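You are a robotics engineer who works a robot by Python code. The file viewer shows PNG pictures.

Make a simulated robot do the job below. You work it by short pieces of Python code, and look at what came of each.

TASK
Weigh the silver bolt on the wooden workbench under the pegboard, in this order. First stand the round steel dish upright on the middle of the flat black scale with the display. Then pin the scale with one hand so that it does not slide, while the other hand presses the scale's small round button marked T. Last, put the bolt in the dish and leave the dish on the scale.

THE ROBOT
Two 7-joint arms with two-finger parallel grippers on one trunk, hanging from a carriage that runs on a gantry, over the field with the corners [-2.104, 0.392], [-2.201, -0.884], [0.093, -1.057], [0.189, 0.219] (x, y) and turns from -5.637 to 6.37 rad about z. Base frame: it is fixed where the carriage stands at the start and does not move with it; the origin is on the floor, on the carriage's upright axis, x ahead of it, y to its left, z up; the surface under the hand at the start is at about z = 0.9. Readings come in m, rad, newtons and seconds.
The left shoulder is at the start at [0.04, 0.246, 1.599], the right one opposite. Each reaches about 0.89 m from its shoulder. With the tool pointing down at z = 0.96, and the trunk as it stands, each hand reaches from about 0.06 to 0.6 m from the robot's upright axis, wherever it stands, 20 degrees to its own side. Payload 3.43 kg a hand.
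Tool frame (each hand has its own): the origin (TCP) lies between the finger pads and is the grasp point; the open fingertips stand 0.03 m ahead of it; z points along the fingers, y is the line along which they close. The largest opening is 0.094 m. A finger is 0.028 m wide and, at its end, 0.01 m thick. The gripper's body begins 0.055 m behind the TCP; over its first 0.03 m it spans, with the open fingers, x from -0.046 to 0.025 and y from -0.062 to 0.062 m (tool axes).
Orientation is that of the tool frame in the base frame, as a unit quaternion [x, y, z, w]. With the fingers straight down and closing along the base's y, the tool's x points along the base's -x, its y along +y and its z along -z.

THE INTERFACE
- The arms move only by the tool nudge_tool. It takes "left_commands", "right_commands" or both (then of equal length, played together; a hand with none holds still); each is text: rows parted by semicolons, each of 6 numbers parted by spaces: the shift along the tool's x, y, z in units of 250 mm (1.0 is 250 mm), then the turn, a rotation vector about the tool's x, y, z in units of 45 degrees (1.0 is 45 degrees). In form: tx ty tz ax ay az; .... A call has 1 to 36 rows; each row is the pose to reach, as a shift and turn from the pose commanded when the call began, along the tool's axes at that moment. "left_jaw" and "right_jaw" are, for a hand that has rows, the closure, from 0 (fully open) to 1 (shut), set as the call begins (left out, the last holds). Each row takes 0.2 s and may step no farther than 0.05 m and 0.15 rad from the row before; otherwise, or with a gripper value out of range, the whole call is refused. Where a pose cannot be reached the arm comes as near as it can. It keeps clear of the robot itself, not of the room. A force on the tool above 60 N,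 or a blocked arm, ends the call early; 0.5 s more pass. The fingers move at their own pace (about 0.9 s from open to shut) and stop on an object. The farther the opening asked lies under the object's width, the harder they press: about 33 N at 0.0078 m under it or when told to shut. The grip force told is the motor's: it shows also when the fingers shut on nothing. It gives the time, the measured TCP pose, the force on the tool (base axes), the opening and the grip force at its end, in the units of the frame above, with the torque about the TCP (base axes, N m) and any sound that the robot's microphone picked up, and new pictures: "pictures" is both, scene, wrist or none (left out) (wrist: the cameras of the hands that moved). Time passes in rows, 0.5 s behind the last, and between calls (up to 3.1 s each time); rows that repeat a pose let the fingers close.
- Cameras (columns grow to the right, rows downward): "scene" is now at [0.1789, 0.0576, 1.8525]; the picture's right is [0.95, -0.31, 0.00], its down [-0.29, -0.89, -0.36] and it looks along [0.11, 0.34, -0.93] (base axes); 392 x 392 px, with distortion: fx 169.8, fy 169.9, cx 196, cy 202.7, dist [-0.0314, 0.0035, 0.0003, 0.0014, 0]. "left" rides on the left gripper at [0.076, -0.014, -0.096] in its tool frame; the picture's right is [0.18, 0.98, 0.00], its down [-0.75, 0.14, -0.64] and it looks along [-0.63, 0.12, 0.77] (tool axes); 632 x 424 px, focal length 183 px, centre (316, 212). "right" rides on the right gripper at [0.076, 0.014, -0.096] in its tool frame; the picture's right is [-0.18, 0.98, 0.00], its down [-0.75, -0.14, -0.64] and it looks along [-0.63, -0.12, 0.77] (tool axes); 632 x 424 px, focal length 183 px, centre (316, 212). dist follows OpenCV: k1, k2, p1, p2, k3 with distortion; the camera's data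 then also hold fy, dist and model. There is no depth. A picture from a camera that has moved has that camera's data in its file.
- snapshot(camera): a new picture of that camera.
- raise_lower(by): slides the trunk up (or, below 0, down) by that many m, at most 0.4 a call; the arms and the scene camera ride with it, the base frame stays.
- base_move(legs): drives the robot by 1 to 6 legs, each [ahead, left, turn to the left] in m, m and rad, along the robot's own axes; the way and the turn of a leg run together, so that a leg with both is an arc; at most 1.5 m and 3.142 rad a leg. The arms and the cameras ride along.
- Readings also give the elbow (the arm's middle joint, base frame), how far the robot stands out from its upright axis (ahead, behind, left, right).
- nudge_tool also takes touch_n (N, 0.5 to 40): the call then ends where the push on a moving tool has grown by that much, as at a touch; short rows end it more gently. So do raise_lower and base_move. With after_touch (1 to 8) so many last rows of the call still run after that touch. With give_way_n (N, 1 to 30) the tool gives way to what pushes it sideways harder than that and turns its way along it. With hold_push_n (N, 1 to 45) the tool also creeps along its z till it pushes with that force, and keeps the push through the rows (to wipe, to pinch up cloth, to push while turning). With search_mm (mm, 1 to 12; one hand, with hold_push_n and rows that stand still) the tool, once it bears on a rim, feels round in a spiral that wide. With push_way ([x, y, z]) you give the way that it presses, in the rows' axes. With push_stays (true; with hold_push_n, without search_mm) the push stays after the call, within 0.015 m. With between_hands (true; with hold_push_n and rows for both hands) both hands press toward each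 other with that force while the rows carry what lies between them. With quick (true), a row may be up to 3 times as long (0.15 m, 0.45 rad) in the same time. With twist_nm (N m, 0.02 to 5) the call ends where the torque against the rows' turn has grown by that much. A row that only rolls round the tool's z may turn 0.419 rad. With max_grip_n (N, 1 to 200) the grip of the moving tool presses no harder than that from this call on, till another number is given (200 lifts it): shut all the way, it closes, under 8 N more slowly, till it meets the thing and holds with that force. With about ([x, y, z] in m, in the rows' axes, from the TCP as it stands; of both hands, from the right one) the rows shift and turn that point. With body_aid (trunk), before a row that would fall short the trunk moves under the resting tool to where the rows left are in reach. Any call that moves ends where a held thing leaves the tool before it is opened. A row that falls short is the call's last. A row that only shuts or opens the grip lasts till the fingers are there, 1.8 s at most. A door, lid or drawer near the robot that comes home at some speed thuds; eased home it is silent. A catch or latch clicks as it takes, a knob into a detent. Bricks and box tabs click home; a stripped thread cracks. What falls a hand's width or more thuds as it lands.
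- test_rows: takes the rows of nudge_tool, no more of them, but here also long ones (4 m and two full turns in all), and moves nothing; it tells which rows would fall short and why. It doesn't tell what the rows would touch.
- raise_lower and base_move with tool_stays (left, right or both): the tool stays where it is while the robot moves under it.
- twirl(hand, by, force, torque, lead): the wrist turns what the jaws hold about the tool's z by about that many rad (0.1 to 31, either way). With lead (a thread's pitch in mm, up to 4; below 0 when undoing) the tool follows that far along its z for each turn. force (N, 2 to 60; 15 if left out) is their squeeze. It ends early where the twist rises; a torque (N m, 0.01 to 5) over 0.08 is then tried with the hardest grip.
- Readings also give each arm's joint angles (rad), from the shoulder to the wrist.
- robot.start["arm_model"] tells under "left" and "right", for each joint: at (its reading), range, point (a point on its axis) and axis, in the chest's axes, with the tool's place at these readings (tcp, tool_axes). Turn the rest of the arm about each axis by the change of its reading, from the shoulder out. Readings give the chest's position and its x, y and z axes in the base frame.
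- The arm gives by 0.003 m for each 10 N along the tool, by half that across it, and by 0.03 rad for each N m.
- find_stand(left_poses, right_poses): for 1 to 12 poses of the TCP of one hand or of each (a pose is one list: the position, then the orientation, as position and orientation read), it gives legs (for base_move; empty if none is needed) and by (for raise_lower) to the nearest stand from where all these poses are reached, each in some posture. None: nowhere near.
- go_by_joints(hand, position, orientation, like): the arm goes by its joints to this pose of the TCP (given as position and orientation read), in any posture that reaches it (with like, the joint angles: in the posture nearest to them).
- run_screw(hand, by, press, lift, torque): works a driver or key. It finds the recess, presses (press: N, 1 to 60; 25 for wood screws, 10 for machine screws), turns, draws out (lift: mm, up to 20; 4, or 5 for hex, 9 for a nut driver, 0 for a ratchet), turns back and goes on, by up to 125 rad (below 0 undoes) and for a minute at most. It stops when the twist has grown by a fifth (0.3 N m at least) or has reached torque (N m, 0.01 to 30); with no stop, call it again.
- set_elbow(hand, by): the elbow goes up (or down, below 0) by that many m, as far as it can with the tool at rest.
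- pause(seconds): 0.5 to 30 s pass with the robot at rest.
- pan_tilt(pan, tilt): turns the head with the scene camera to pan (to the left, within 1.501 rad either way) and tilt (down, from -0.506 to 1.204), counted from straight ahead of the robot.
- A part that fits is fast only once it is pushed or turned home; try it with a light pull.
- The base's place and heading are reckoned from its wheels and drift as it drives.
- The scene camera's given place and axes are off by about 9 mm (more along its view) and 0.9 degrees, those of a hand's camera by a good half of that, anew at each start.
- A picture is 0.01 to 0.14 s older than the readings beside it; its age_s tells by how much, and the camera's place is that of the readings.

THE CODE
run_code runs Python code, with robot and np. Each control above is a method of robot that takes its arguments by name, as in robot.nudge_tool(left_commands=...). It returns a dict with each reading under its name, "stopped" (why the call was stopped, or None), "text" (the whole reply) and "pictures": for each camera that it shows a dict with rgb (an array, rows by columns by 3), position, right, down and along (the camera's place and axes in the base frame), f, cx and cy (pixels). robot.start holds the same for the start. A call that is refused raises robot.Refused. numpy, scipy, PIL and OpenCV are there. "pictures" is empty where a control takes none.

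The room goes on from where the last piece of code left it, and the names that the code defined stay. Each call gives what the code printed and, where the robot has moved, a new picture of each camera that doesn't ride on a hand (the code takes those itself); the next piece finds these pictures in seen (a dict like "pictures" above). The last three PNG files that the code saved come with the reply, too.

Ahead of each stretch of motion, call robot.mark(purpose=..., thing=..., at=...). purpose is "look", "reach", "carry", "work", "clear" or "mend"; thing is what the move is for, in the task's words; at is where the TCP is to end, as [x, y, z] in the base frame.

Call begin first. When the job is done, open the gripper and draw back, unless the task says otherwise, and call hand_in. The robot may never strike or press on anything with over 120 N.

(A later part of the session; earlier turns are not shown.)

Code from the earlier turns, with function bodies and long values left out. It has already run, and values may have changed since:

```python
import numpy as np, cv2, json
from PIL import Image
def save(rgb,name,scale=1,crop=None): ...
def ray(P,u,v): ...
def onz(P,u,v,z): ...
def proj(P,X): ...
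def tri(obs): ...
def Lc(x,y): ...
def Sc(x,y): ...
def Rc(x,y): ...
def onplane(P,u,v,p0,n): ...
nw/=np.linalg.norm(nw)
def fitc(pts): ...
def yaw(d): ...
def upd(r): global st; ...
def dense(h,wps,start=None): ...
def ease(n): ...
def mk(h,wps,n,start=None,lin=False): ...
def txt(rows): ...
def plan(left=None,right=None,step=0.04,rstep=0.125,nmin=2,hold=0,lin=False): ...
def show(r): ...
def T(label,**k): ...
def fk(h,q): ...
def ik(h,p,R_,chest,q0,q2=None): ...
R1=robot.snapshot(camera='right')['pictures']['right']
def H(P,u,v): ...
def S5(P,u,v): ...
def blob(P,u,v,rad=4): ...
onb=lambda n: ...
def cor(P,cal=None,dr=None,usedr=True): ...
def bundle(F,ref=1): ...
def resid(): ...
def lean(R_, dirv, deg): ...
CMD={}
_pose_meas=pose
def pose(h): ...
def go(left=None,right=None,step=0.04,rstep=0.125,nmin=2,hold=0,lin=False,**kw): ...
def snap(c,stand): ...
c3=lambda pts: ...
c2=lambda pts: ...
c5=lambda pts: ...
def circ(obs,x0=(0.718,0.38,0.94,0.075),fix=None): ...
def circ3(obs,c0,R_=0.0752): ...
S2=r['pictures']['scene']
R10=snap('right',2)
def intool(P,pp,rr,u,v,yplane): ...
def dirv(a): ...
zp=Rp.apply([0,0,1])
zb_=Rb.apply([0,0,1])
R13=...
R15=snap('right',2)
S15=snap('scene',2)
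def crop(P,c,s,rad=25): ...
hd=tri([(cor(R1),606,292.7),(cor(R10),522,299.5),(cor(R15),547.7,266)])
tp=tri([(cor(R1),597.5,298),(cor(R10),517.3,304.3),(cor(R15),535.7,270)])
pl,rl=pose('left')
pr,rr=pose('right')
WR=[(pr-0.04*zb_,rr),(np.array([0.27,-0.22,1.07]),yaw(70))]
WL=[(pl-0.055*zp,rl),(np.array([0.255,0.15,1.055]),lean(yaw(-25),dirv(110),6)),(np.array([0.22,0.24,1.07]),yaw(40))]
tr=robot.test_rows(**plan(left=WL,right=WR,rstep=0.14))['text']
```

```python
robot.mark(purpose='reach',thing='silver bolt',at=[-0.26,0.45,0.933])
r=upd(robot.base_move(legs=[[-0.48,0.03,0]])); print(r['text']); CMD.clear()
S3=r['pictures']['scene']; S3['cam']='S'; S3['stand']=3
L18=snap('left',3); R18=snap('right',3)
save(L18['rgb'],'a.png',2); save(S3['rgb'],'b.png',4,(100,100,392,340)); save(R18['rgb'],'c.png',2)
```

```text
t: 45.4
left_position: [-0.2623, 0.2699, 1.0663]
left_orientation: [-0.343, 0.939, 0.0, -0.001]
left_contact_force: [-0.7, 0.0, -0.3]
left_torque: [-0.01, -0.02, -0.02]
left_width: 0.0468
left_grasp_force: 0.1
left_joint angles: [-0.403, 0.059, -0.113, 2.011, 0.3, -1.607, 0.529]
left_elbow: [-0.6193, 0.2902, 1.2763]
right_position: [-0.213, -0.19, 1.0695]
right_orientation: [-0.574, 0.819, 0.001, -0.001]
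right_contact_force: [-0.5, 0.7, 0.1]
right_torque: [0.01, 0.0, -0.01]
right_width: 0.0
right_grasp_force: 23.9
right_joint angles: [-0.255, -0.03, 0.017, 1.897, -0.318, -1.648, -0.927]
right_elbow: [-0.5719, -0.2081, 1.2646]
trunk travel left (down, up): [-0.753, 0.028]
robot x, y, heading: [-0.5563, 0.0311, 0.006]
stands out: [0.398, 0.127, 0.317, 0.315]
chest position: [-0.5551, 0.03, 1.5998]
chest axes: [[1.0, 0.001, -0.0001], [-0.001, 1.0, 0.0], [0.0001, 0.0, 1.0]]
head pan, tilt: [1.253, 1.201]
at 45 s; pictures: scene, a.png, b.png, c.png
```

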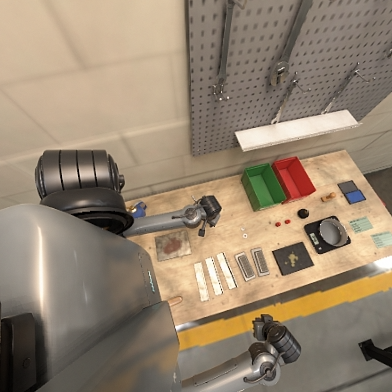

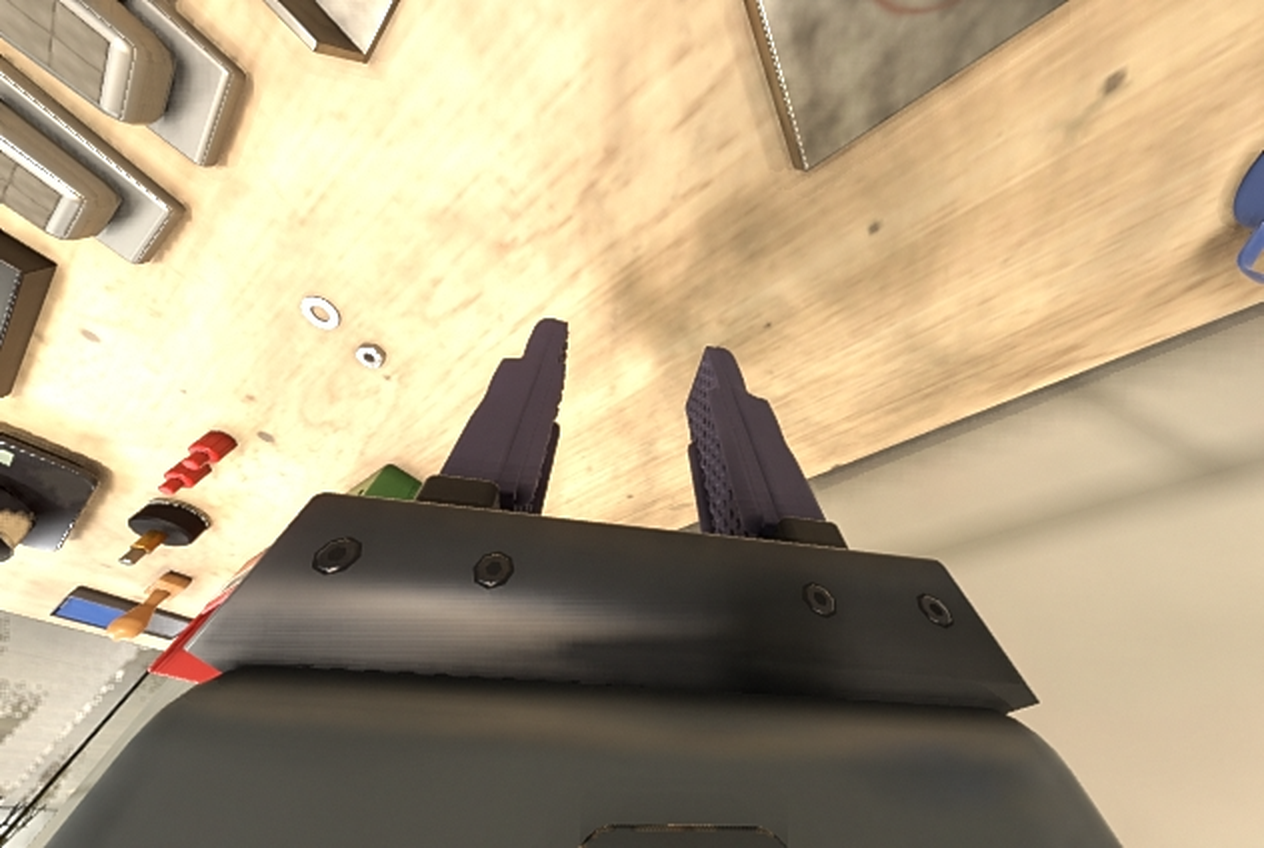

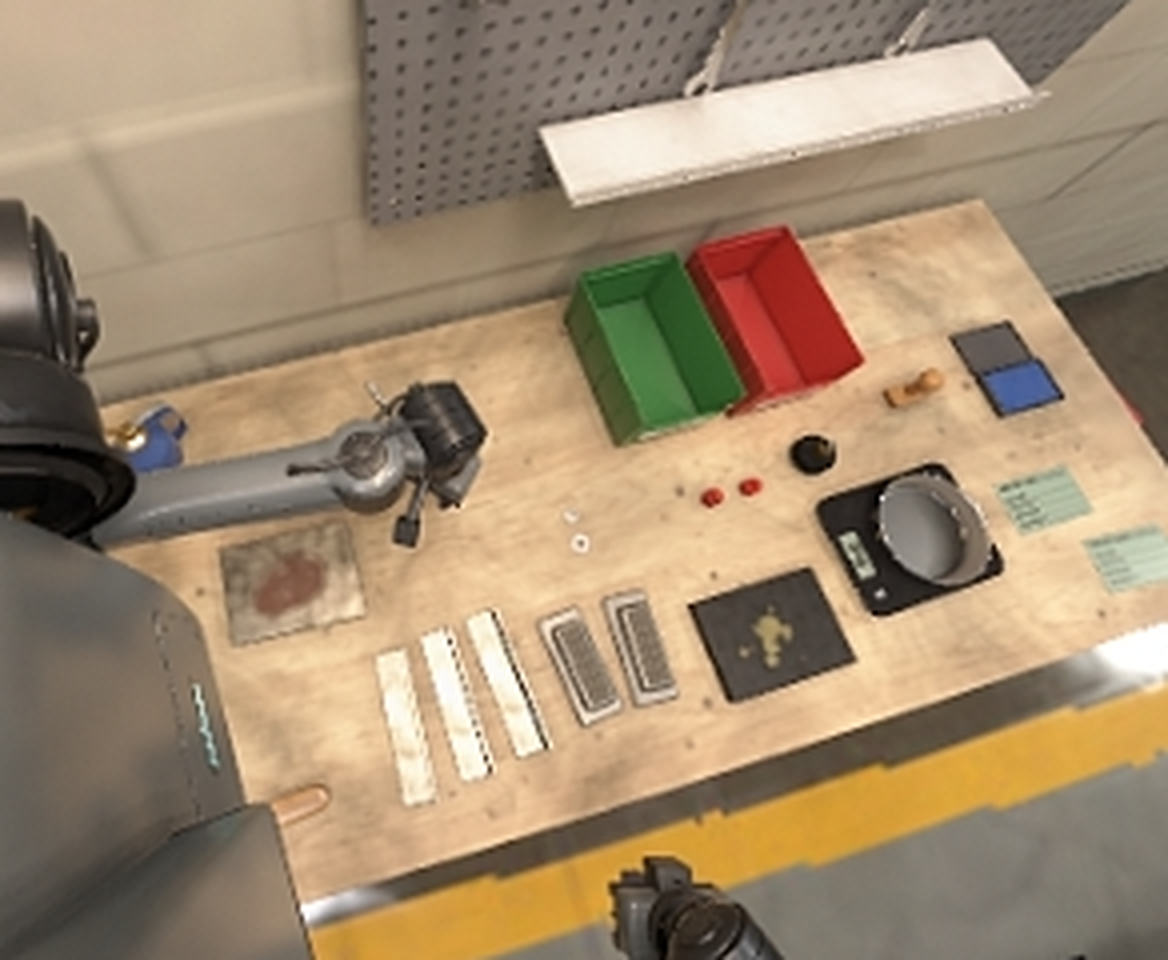

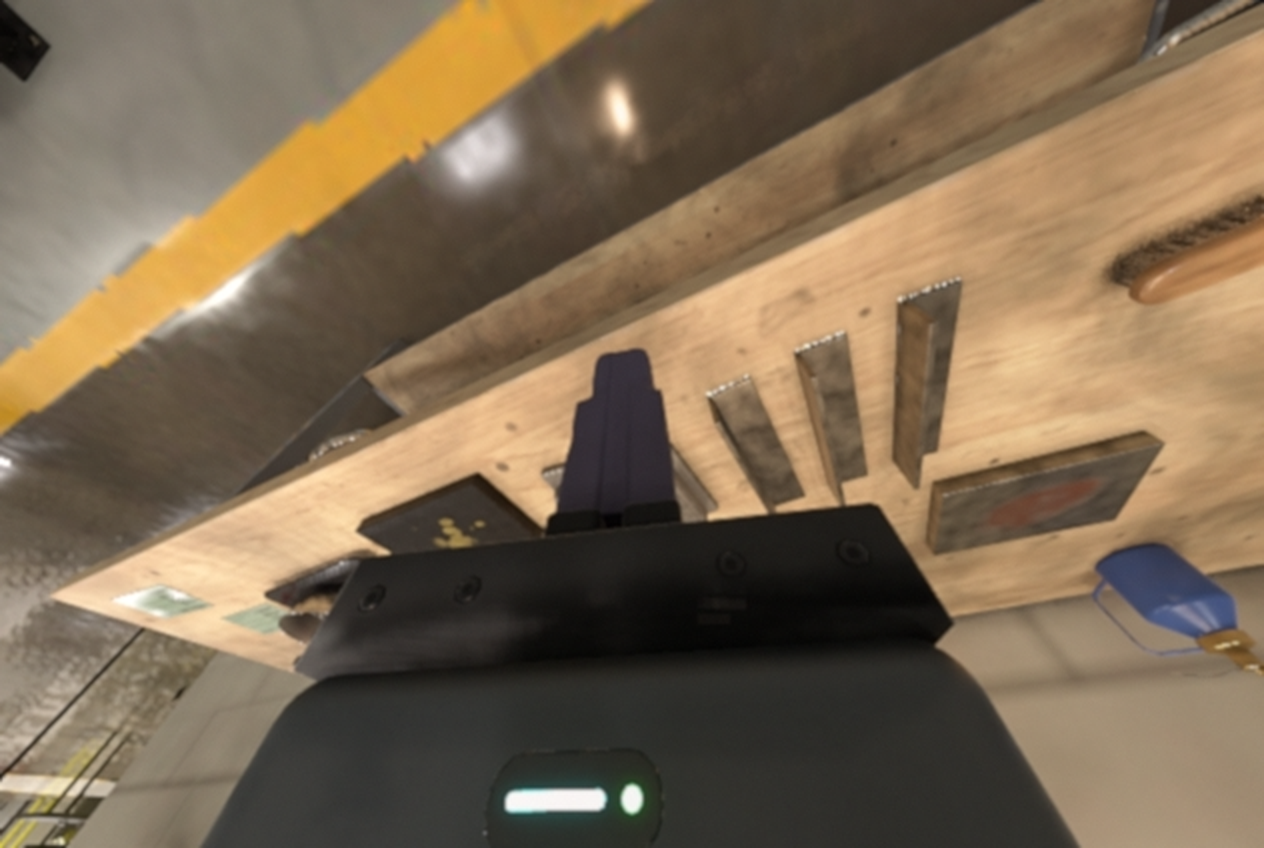

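```python
print(onz(cor(S3),100+372/4-.5,100+385/4-.5,0.906), 'shelf end',onz(cor(S3),100+577/4,100+207/4,1.28))
W=[(np.array([-0.26,0.39,1.03]),yaw(85)),(np.array([-0.259,0.445,0.985]),yaw(103))]
T('deep',left=W+[(np.array([-0.26,0.455,0.932]),yaw(103))])
tr=robot.test_rows(**plan(left=W,rstep=0.14))['text']; print(tr)
if 'every row' in tr:
    r=go(left=W,rstep=0.14)
    L19=snap('left',3); save(L19['rgb'],'a.png',2); save(L19['rgb'],'b.png',10,(270,110,370,210))
```

```text
[-0.26419792  0.47758758  0.906     ] shelf end [-0.04622325  0.43678477  1.28      ]
deep -> every row is in reach
every row is in reach
t: 47.9
left_position: [-0.2617, 0.445, 0.9857]
left_orientation: [0.783, -0.622, 0.002, 0.001]
left_contact_force: [-0.2, 0.7, 0.3]
left_torque: [0.02, 0.0, 0.0]
left_width: 0.0468
left_grasp_force: 0.0
left_joint angles: [-0.115, -0.183, 0.562, 1.616, 0.527, -1.398, 0.695]
left_elbow: [-0.5287, 0.2308, 1.2623]
right_position: [-0.2132, -0.1912, 1.0686]
right_orientation: [-0.574, 0.819, 0.001, -0.001]
right_contact_force: [-0.1, 0.5, 0.8]
right_torque: [0.02, 0.0, 0.02]
right_width: 0.0
right_grasp_force: 24.2
right_joint angles: [-0.255, -0.03, 0.017, 1.897, -0.318, -1.648, -0.927]
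right_elbow: [-0.5719, -0.2081, 1.2646]
left joints allow a turn about the tool's z of: [6.283, -0.698]
trunk travel left (down, up): [-0.753, 0.028]
robot x, y, heading: [-0.5568, 0.0312, 0.006]
stands out: [0.397, 0.094, 0.467, 0.315]
chest position: [-0.5556, 0.0299, 1.5998]
chest axes: [[1.0, 0.001, -0.0001], [-0.001, 1.0, 0.0], [0.0001, 0.0, 1.0]]
head pan, tilt: [1.253, 1.201]
at 48 s; pictures: scene, a.png, b.png
```

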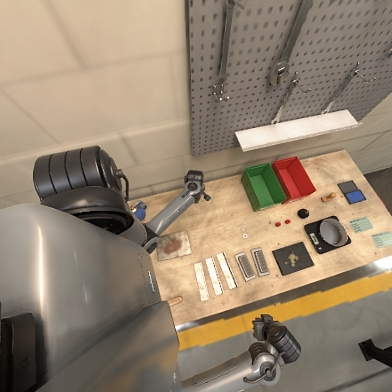

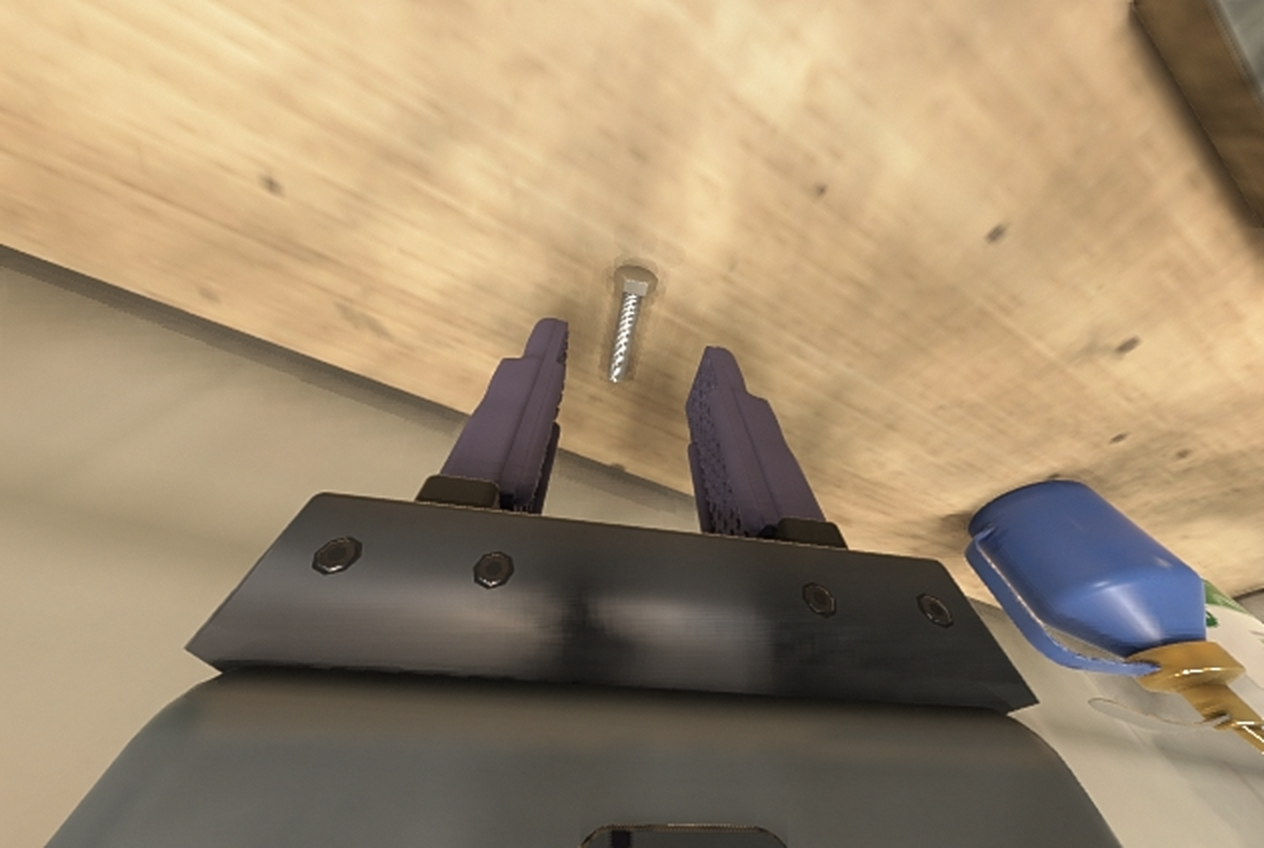

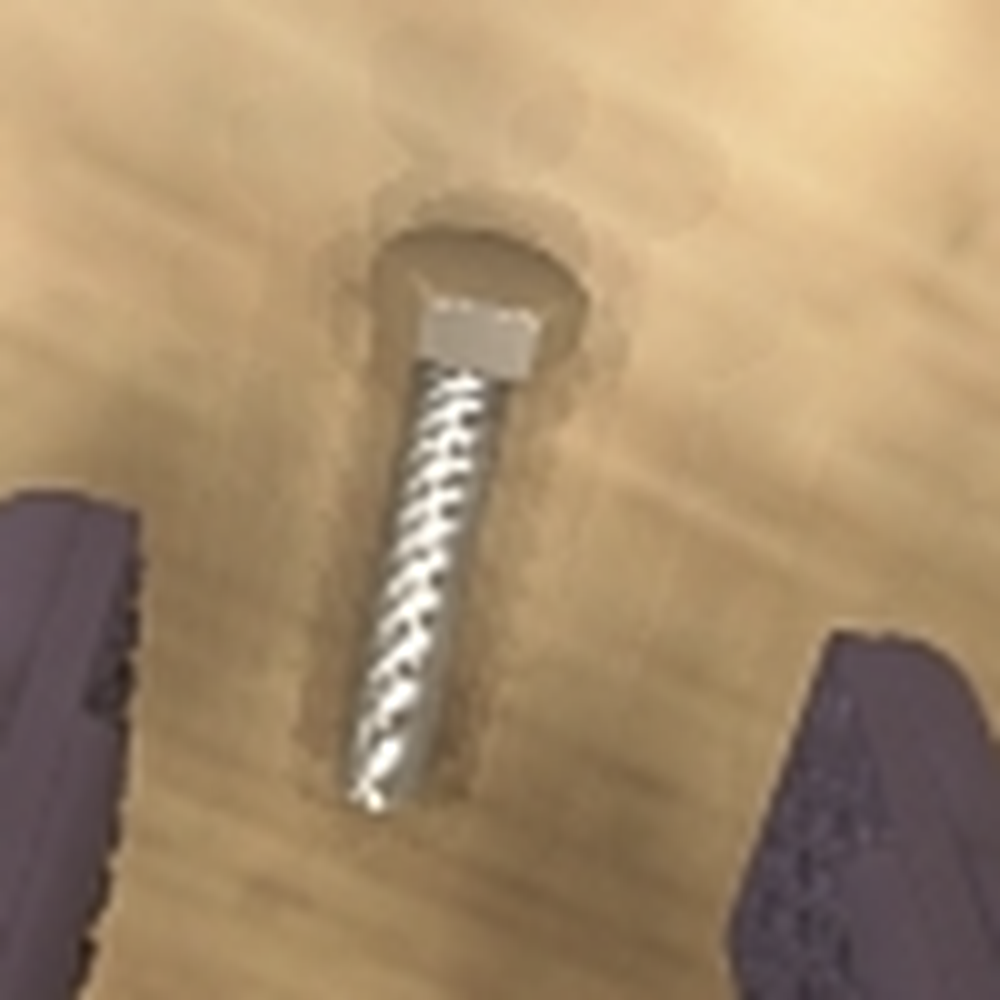

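```python
P=cor(L19,usedr=False); C=lambda u,v:(P,270+u/10-.5,110+v/10-.5)
under=onz(*C(472,368),0.917); top=onz(*C(487,307),0.917); tipb=onz(*C(380,812),0.909); mid=onz(*C(430,590),0.9068); n1=onz(*C(458,400),0.908); n2=onz(*C(388,770),0.9052)
print(top,under,tipb,mid,n1,n2)
ax=(n2-n1)[:2]; ax/=np.linalg.norm(ax); ang=np.degrees(np.arctan2(ax[1],ax[0])); print(ang)
s0=(under-n1)[:2]@ax
gp=n1[:2]+ax*(s0+0.018); print(gp, 'shank length',(tipb-under)[:2]@ax)
Pb2=np.array([gp[0],gp[1],0.9322]); Rb2=yaw(ang)
CMD.clear()
W=[(Pb2+[0,0,0.025],Rb2),(Pb2,Rb2)]
tr=robot.test_rows(**plan(left=W,step=0.014))['text']; print(tr)
if 'every row' in tr and abs(ang-103)<12:
    robot.mark(purpose='reach',thing='silver bolt',at=Pb2.tolist())
    r=go(left=W,step=0.014)
    L20=snap('left',3); save(L20['rgb'],'a.png',5,(230,110,410,260))
```

```text
[-0.25562061  0.42653915  0.917     ] [-0.25654783  0.43183484  0.917     ] [-0.26803793  0.48273773  0.909     ] [-0.26322235  0.45744488  0.9068    ] [-0.25790864  0.43809678  0.908     ] [-0.26761434  0.47969796  0.9052    ]
103.13239963099947
[-0.26054251  0.44938625] shank length 0.05218223966755514
every row is in reach
t: 49.4
left_position: [-0.2575, 0.4495, 0.9316]
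left_orientation: [0.784, -0.621, -0.001, 0.001]
left_contact_force: [-0.6, -0.4, 0.1]
left_torque: [0.0, -0.03, 0.0]
left_width: 0.0468
left_grasp_force: 0.0
left_joint angles: [-0.023, -0.199, 0.682, 1.407, 0.438, -1.232, 0.689]
left_elbow: [-0.4999, 0.228, 1.2647]
right_position: [-0.2131, -0.1911, 1.0686]
right_orientation: [-0.574, 0.819, 0.001, -0.001]
right_contact_force: [-0.3, -0.2, -0.5]
right_torque: [0.02, -0.01, -0.01]
right_width: 0.0
right_grasp_force: 23.6
right_joint angles: [-0.255, -0.03, 0.017, 1.897, -0.318, -1.648, -0.927]
right_elbow: [-0.5719, -0.2081, 1.2646]
left joints allow a turn about the tool's z of: [6.283, -0.175]
trunk travel left (down, up): [-0.753, 0.028]
robot x, y, heading: [-0.5568, 0.0312, 0.006]
stands out: [0.398, 0.094, 0.47, 0.315]
chest position: [-0.5556, 0.03, 1.5998]
chest axes: [[1.0, 0.001, 0.0], [-0.001, 1.0, 0.0], [0.0, 0.0, 1.0]]
head pan, tilt: [1.253, 1.201]
at 49 s; pictures: scene, a.png
```

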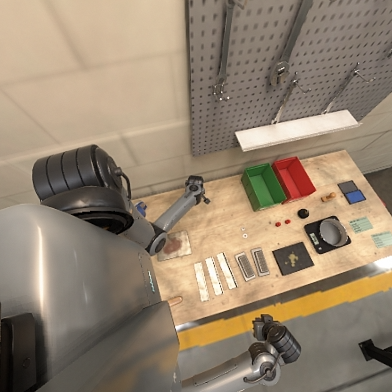

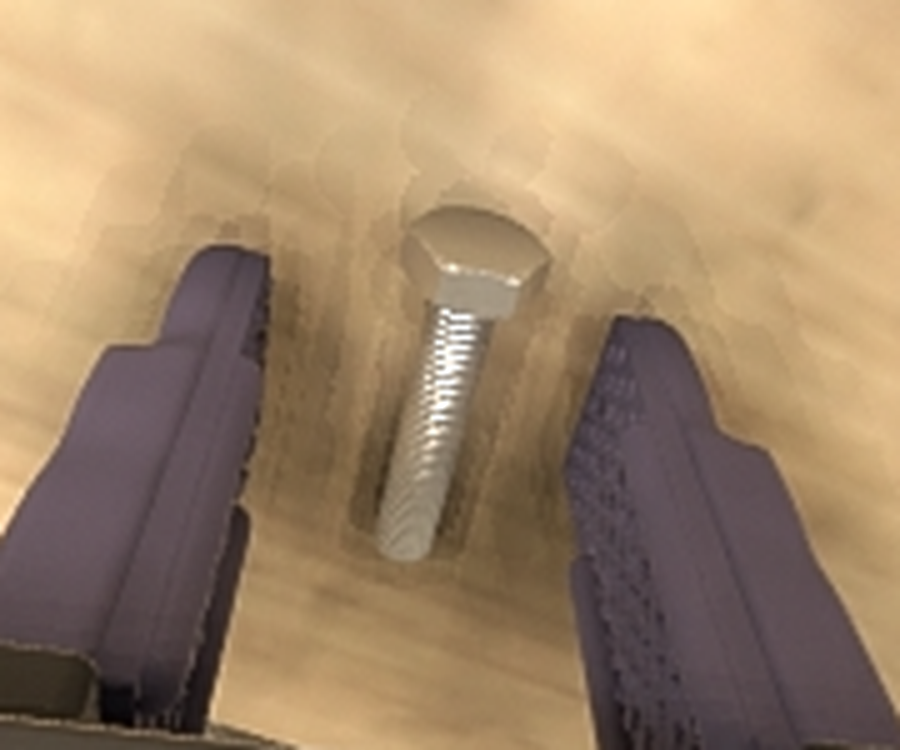

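```python
P=cor(L20,usedr=False); C=lambda u,v:(P,230+u/5-.5,110+v/5-.5)
pm,rm=_pose_meas('left')
for n,(u,v,z) in dict(under=(477,311,0.917),n1=(460,340,0.908),n2=(408,535,0.9052)).items(): print(n,rm.inv().apply(onz(*C(u,v),z)-pm).round(4))
r=upd(robot.nudge_tool(left_commands='0 0.01 0 0 0 0; 0 0.01 0 0 0 0; 0 0.01 0 0 0 0; 0 0.01 0 0 0 0; 0 0.01 0 0 0 0',left_jaw=1)); print(r['text']); CMD.clear()
L21=snap('left',3); save(L21['rgb'],'a.png',5,(230,110,410,260))
```

```text
under [0.018  0.0037 0.0146]
n1 [0.0086 0.0036 0.0236]
n2 [-0.0314  0.0028  0.0264]
t: 50.4
left_position: [-0.261, 0.448, 0.9341]
left_orientation: [0.784, -0.621, -0.001, 0.001]
left_contact_force: [0.0, -0.1, 0.3]
left_mean force: [0.21, -0.24, 0.51]
left_torque: [-0.03, -0.03, 0.01]
left_width: 0.0082
left_grasp_force: 33.5
left_joint angles: [-0.03, -0.204, 0.686, 1.414, 0.436, -1.232, 0.686]
left_elbow: [-0.5043, 0.2266, 1.263]
right_position: [-0.2131, -0.1911, 1.0686]
right_orientation: [-0.574, 0.819, 0.001, -0.001]
right_contact_force: [0.1, 0.3, -0.2]
right_mean force: [0.04, 0.15, -0.01]
right_torque: [0.05, -0.05, -0.01]
right_width: 0.0
right_grasp_force: 23.8
right_joint angles: [-0.255, -0.03, 0.017, 1.897, -0.318, -1.648, -0.927]
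right_elbow: [-0.5719, -0.2081, 1.2646]
left joints allow a turn about the tool's z of: [6.283, -0.175]
trunk travel left (down, up): [-0.753, 0.028]
robot x, y, heading: [-0.5568, 0.0312, 0.006]
stands out: [0.398, 0.094, 0.47, 0.315]
chest position: [-0.5556, 0.03, 1.5998]
chest axes: [[1.0, 0.001, 0.0], [-0.001, 1.0, 0.0], [0.0, 0.0, 1.0]]
head pan, tilt: [1.253, 1.201]
at 50 s; pictures: scene, a.png
```

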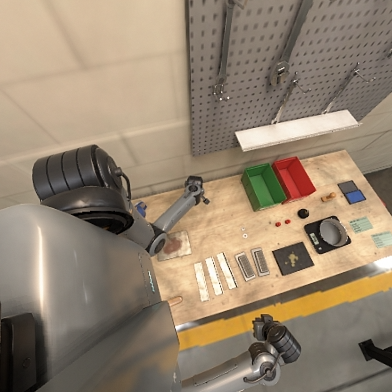

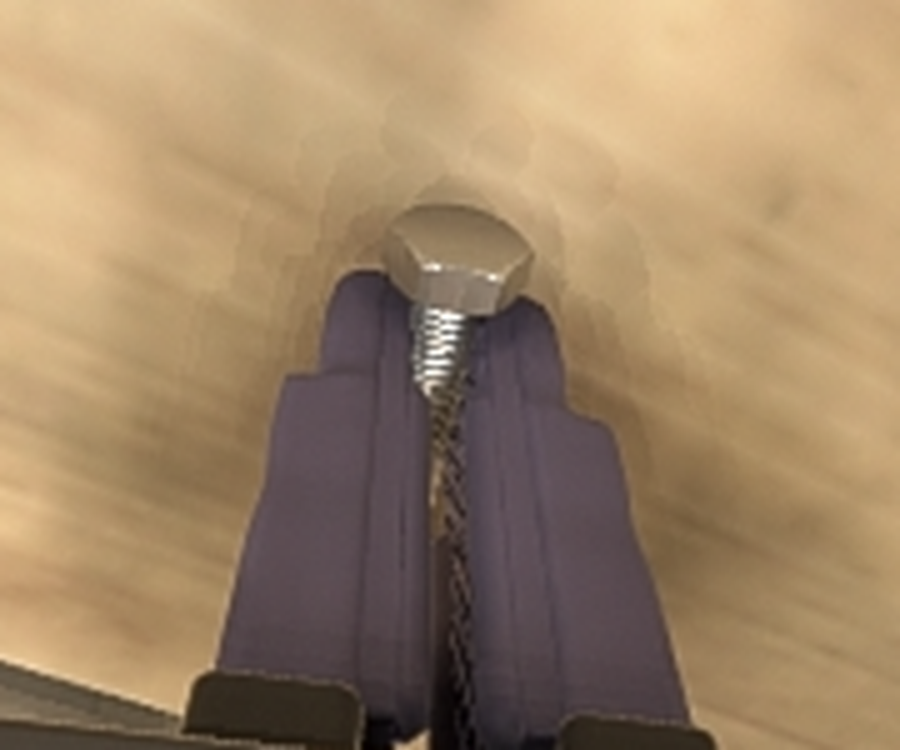

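```python
pm,rm=_pose_meas('left')
W=[(pm+[0,-0.005,0.04],rm),(np.array([-0.225,0.30,1.03]),yaw(92)),(np.array([-0.155,0.012,1.04]),yaw(70))]
tr=robot.test_rows(**plan(left=W,step=0.042))['text']; print(tr)
if 'every row' in tr:
    robot.mark(purpose='carry',thing='silver bolt',at=[0.372,0.011,0.969])
    r=go(left=W,step=0.042)
    L22=snap('left',3); save(L22['rgb'],'a.png',2)
```

```text
every row is in reach
t: 54.7
left_position: [-0.1555, 0.0114, 1.037]
left_orientation: [-0.571, 0.821, 0.002, 0.002]
left_contact_force: [-0.4, 0.3, 0.1]
left_torque: [-0.02, 0.02, -0.03]
left_width: 0.0082
left_grasp_force: 32.9
left_joint angles: [0.14, -0.138, -0.689, 1.333, 0.478, -1.527, 1.438]
left_elbow: [-0.4455, 0.2105, 1.2727]
right_position: [-0.2131, -0.191, 1.0686]
right_orientation: [-0.574, 0.819, 0.001, -0.001]
right_contact_force: [0.3, -0.3, -0.4]
right_torque: [0.03, 0.01, 0.01]
right_width: 0.0
right_grasp_force: 23.6
right_joint angles: [-0.255, -0.03, 0.017, 1.897, -0.318, -1.648, -0.927]
right_elbow: [-0.5704, -0.2071, 1.2644]
left joints allow a turn about the tool's z of: [6.283, -0.349]
trunk travel left (down, up): [-0.753, 0.028]
robot x, y, heading: [-0.5568, 0.0312, 0.006]
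stands out: [0.455, 0.094, 0.311, 0.315]
chest position: [-0.5556, 0.03, 1.5996]
chest axes: [[1.0, 0.001, 0.0], [-0.001, 1.0, 0.0], [0.0, 0.0, 1.0]]
head pan, tilt: [1.253, 1.201]
at 55 s; pictures: scene, a.png
```

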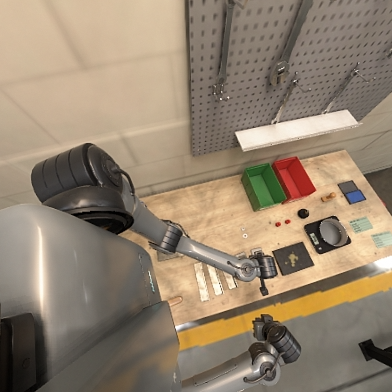

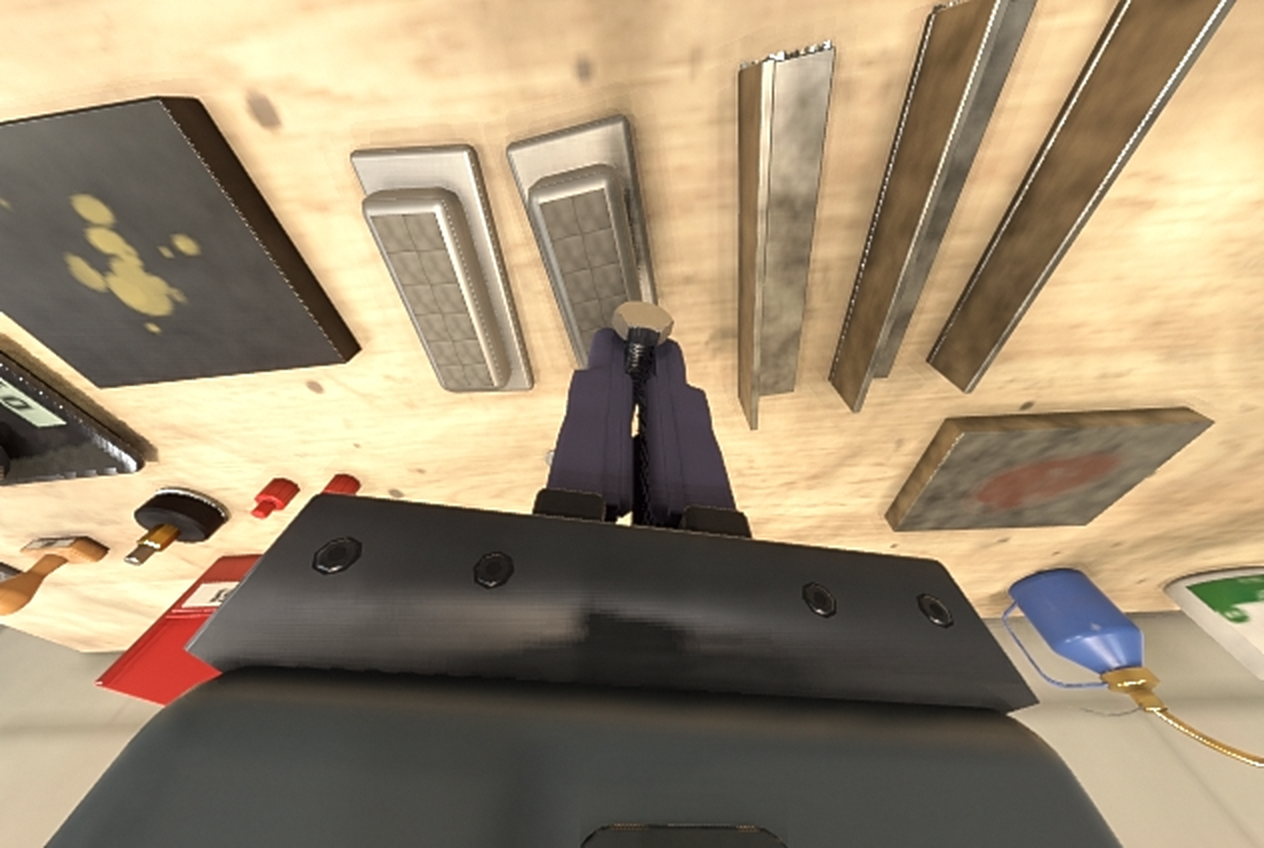

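```python
save(np.hstack([crop(L21,(320,175),10,35),crop(L22,(320,175),10,35)]),'a.png')
```

```text
at 55 s; pictures: a.png
```

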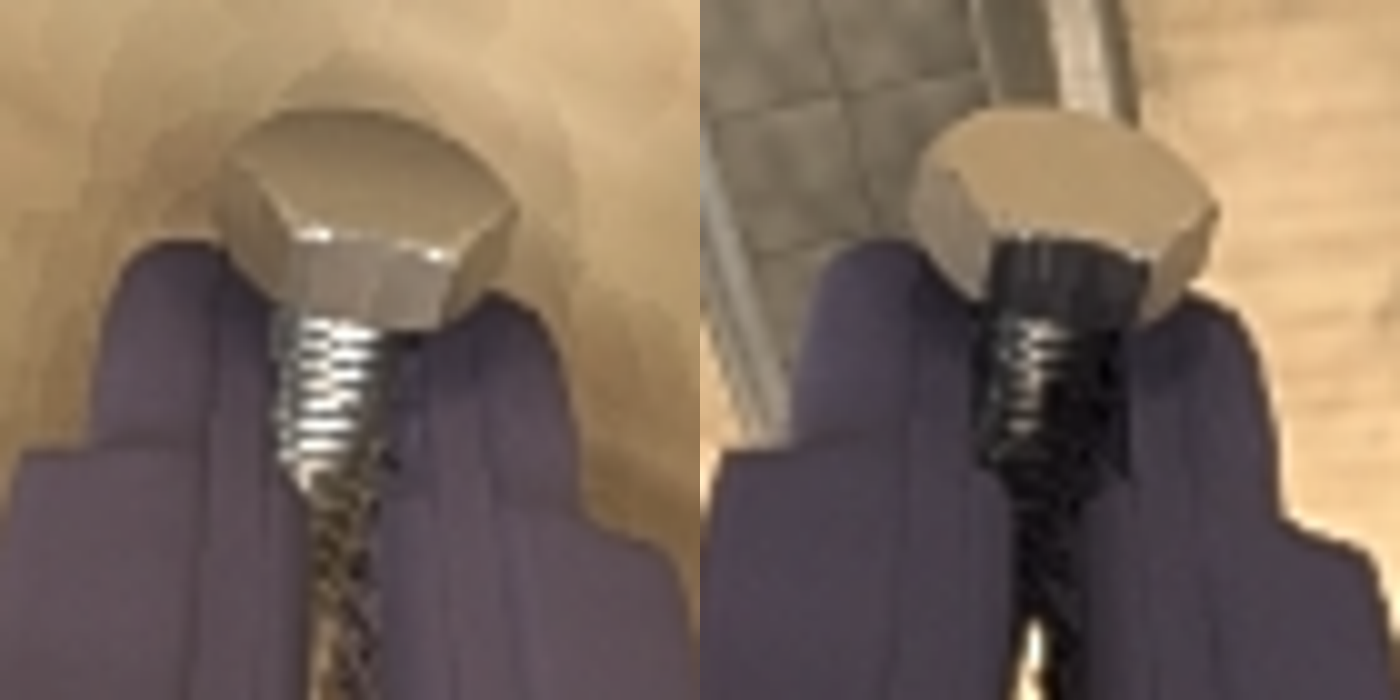

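```python
r=upd(robot.base_move(legs=[[0.527,-0.006,0]])); print(r['text']); CMD.clear()
L23=snap('left',4); save(L23['rgb'],'a.png',2)
```

```text
t: 58.0
left_position: [0.3721, 0.0058, 1.037]
left_orientation: [-0.572, 0.82, 0.001, 0.003]
left_contact_force: [0.0, 0.1, -0.7]
left_torque: [-0.04, 0.02, 0.01]
left_width: 0.0082
left_grasp_force: 33.0
left_joint angles: [0.138, -0.136, -0.691, 1.337, 0.48, -1.527, 1.438]
left_elbow: [0.0801, 0.2079, 1.2753]
right_position: [0.3135, -0.1953, 1.0691]
right_orientation: [-0.574, 0.819, 0.001, -0.001]
right_contact_force: [-0.1, -0.2, -0.9]
right_torque: [0.0, -0.01, -0.03]
right_width: 0.0
right_grasp_force: 24.1
right_joint angles: [-0.255, -0.03, 0.017, 1.897, -0.318, -1.648, -0.927]
right_elbow: [-0.0424, -0.2087, 1.2637]
trunk travel left (down, up): [-0.753, 0.028]
robot x, y, heading: [-0.029, 0.0277, -0.0]
stands out: [0.454, 0.094, 0.311, 0.315]
chest position: [-0.0289, 0.0243, 1.5998]
chest axes: [[1.0, 0.001, 0.0], [-0.001, 1.0, 0.0001], [0.0, -0.0001, 1.0]]
head pan, tilt: [1.253, 1.201]
at 58 s; pictures: scene, a.png
```

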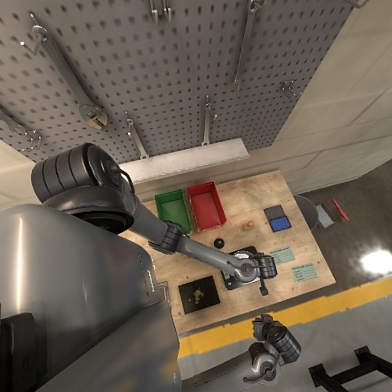

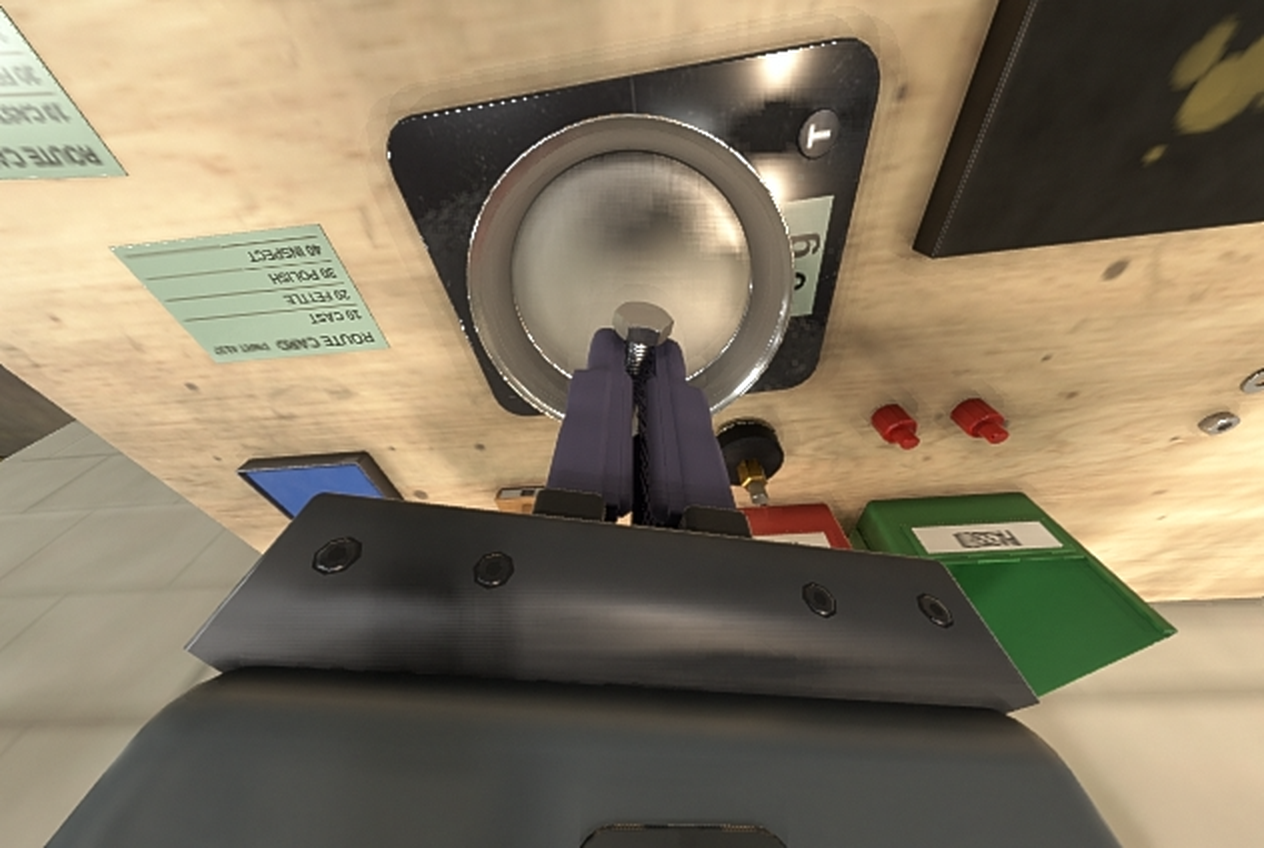

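```python
P=cor(L23,usedr=False)
rim23=[(468,270),(490,195),(550,135),(630,114),(710,135),(770,190),(793,270),(775,350),(725,403),(545,410),(490,360)]
cc=circ([H(P,u,v) for u,v in rim23],x0=(0.375,0.01,0.965,0.075),fix=0.9645); print(cc)
print('scale corners',[onz(*H(P,u,v),0.92)[:2].round(3) for u,v in((393,127),(872,46),(812,380),(508,410))])
pm,rm=_pose_meas('left')
xy=cc[0][:2]+rm.apply([0.004,0,0])[:2]; print(xy)
tg=np.array([xy[0],xy[1],0.958])
W=[(tg+[0,0,0.018],rm)]
tr=robot.test_rows(**plan(left=W+[(tg,rm)],step=0.015))['text']; print(tr)
if 'every row' in tr:
    robot.mark(purpose='carry',thing='silver bolt',at=[xy[0],xy[1],0.965])
    A=tg+[0,0,0.015]
    pts=[pm+(A-pm)*s for s in np.linspace(0,1,5)[1:]]+[A-[0,0,0.0025*i] for i in range(1,7)]
    rows=np.array([[*(rm.inv().apply(p-pm)/0.25),0,0,0] for p in pts])
    r=upd(robot.nudge_tool(left_commands=txt(rows),touch_n=2.5)); print(r['text'])
    L24=snap('left',4); save(L24['rgb'],'a.png',2)
```

```text
(array([0.3728, 0.0077, 0.965 , 0.0726]), 0.0006)
scale corners [array([ 0.463, -0.077]), array([ 0.263, -0.068]), array([0.264, 0.091]), array([0.474, 0.08 ])]
[0.37141861 0.00394618]
every row is in reach
t: 62.6
left_position: [0.3727, 0.0044, 0.9651]
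left_orientation: [-0.572, 0.82, 0.001, 0.003]
left_contact_force: [0.7, -0.2, 0.1]
left_torque: [-0.03, -0.03, -0.02]
left_width: 0.0083
left_grasp_force: 32.8
left_joint angles: [0.168, -0.157, -0.616, 1.086, 0.133, -1.312, 1.719]
left_elbow: [0.0911, 0.201, 1.2749]
right_position: [0.3157, -0.1981, 1.0703]
right_orientation: [-0.574, 0.819, 0.001, -0.001]
right_contact_force: [0.8, -0.4, -0.2]
right_torque: [-0.03, -0.03, -0.04]
right_width: 0.0
right_grasp_force: 24.2
right_joint angles: [-0.255, -0.03, 0.017, 1.897, -0.318, -1.648, -0.927]
right_elbow: [-0.0451, -0.2117, 1.2619]
left joints allow a turn about the tool's z of: [6.283, 0.0]
trunk travel left (down, up): [-0.753, 0.028]
robot x, y, heading: [-0.0286, 0.0277, -0.0]
stands out: [0.454, 0.094, 0.312, 0.315]
chest position: [-0.0284, 0.0243, 1.5998]
chest axes: [[1.0, 0.001, 0.0001], [-0.001, 1.0, 0.0], [-0.0001, 0.0, 1.0]]
head pan, tilt: [1.253, 1.201]
stopped in row 9 (left hand): the force on the tool changed by as much as was asked; the commanded pose now lies on the row's line, as far along as the tool got
at 63 s; pictures: scene, a.png
```

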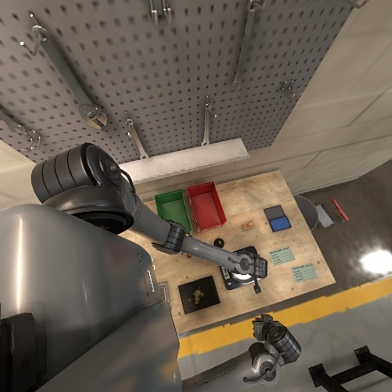

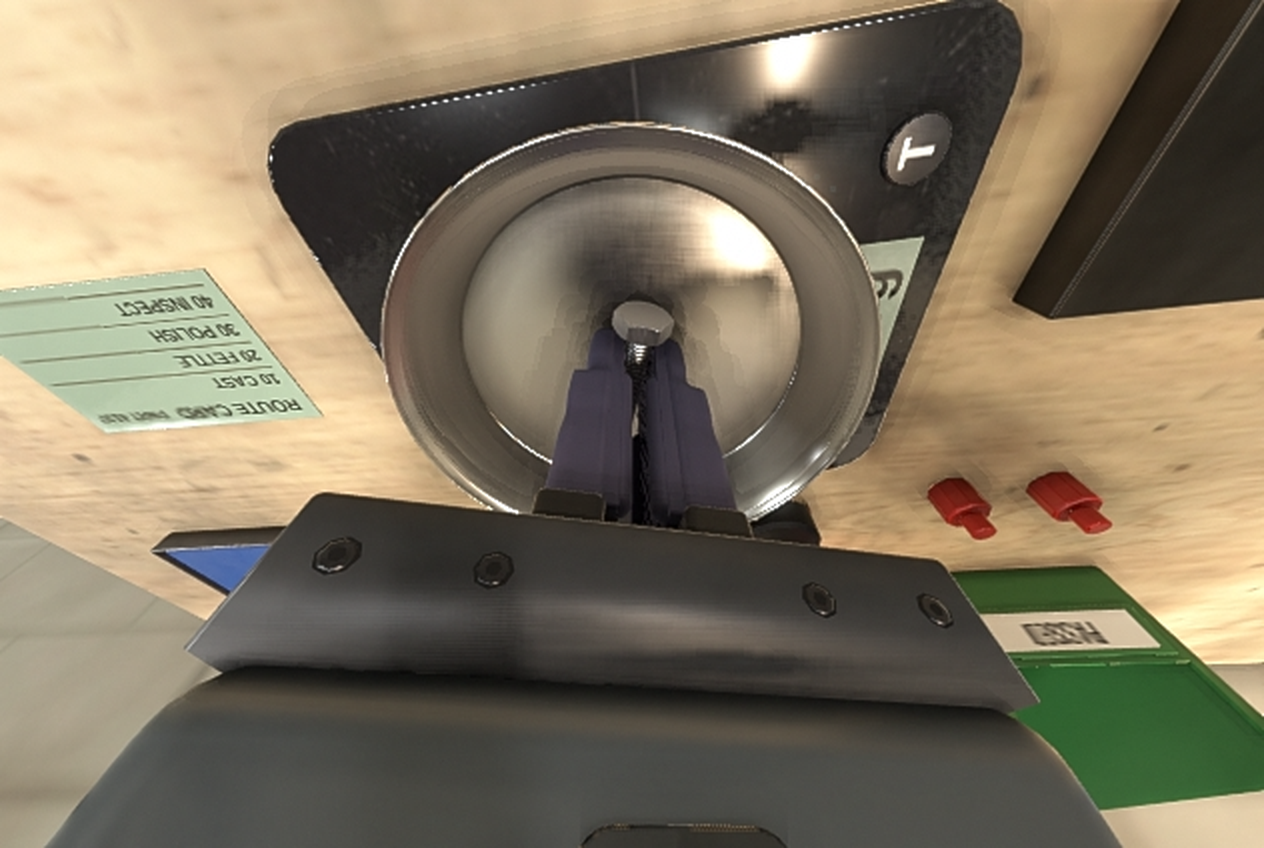

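```python
robot.mark(purpose='clear',thing='silver bolt',at=[0.27,0.09,1.09])
r=upd(robot.nudge_tool(left_commands='0 0 0 0 0 0',left_jaw=0.62)); print(r['left_width'],r['stopped'],[l for l in r['text'].split('\n') if 'heard' in l])
CMD.clear(); pm,rm=_pose_meas('left'); pr,rr=_pose_meas('right')
WL=[(pm+[0,0,0.07],rm),(np.array([0.28,0.08,1.085]),rm)]
WR=[(pr,rr)]
tr=robot.test_rows(**plan(left=WL,right=WR,step=0.03))['text']; print(tr)
if 'every row' in tr and r['left_width']>0.025:
    r=go(left=WL,right=WR,step=0.03,left_jaw=0.0,right_jaw=0.0)
    L25=snap('left',4); R25=snap('right',4); S25=snap('scene',4)
    save(L25['rgb'],'a.png',2); save(R25['rgb'],'b.png',2); save(S25['rgb'],'c.png',5,(130,150,350,330))
```

```text
0.0353 None []
every row is in reach
t: 66.0
left_position: [0.2795, 0.08, 1.0867]
left_orientation: [-0.572, 0.82, 0.0, 0.002]
left_contact_force: [0.5, 0.0, 0.6]
left_torque: [0.01, 0.0, 0.02]
left_width: 0.0941
left_grasp_force: 0.1
left_joint angles: [-0.126, 0.148, -0.695, 1.887, 0.227, -1.696, 1.698]
left_elbow: [-0.0057, 0.2993, 1.2616]
right_position: [0.3156, -0.1983, 1.0702]
right_orientation: [-0.574, 0.819, 0.001, -0.001]
right_contact_force: [0.3, -0.2, 0.3]
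right_torque: [0.03, -0.02, -0.01]
right_width: 0.094
right_grasp_force: 0.1
right_joint angles: [-0.255, -0.031, 0.019, 1.897, -0.318, -1.648, -0.929]
right_elbow: [-0.0429, -0.2122, 1.2618]
left joints allow a turn about the tool's z of: [3.491, -1.92]
right joints allow a turn about the tool's z of: [5.061, -2.443]
trunk travel left (down, up): [-0.753, 0.028]
robot x, y, heading: [-0.0286, 0.0277, -0.0]
stands out: [0.407, 0.094, 0.347, 0.316]
chest position: [-0.0284, 0.0242, 1.5998]
chest axes: [[1.0, 0.001, 0.0001], [-0.001, 1.0, -0.0001], [-0.0001, 0.0001, 1.0]]
head pan, tilt: [1.253, 1.201]
at 66 s; pictures: scene, a.png, b.png, c.png
```

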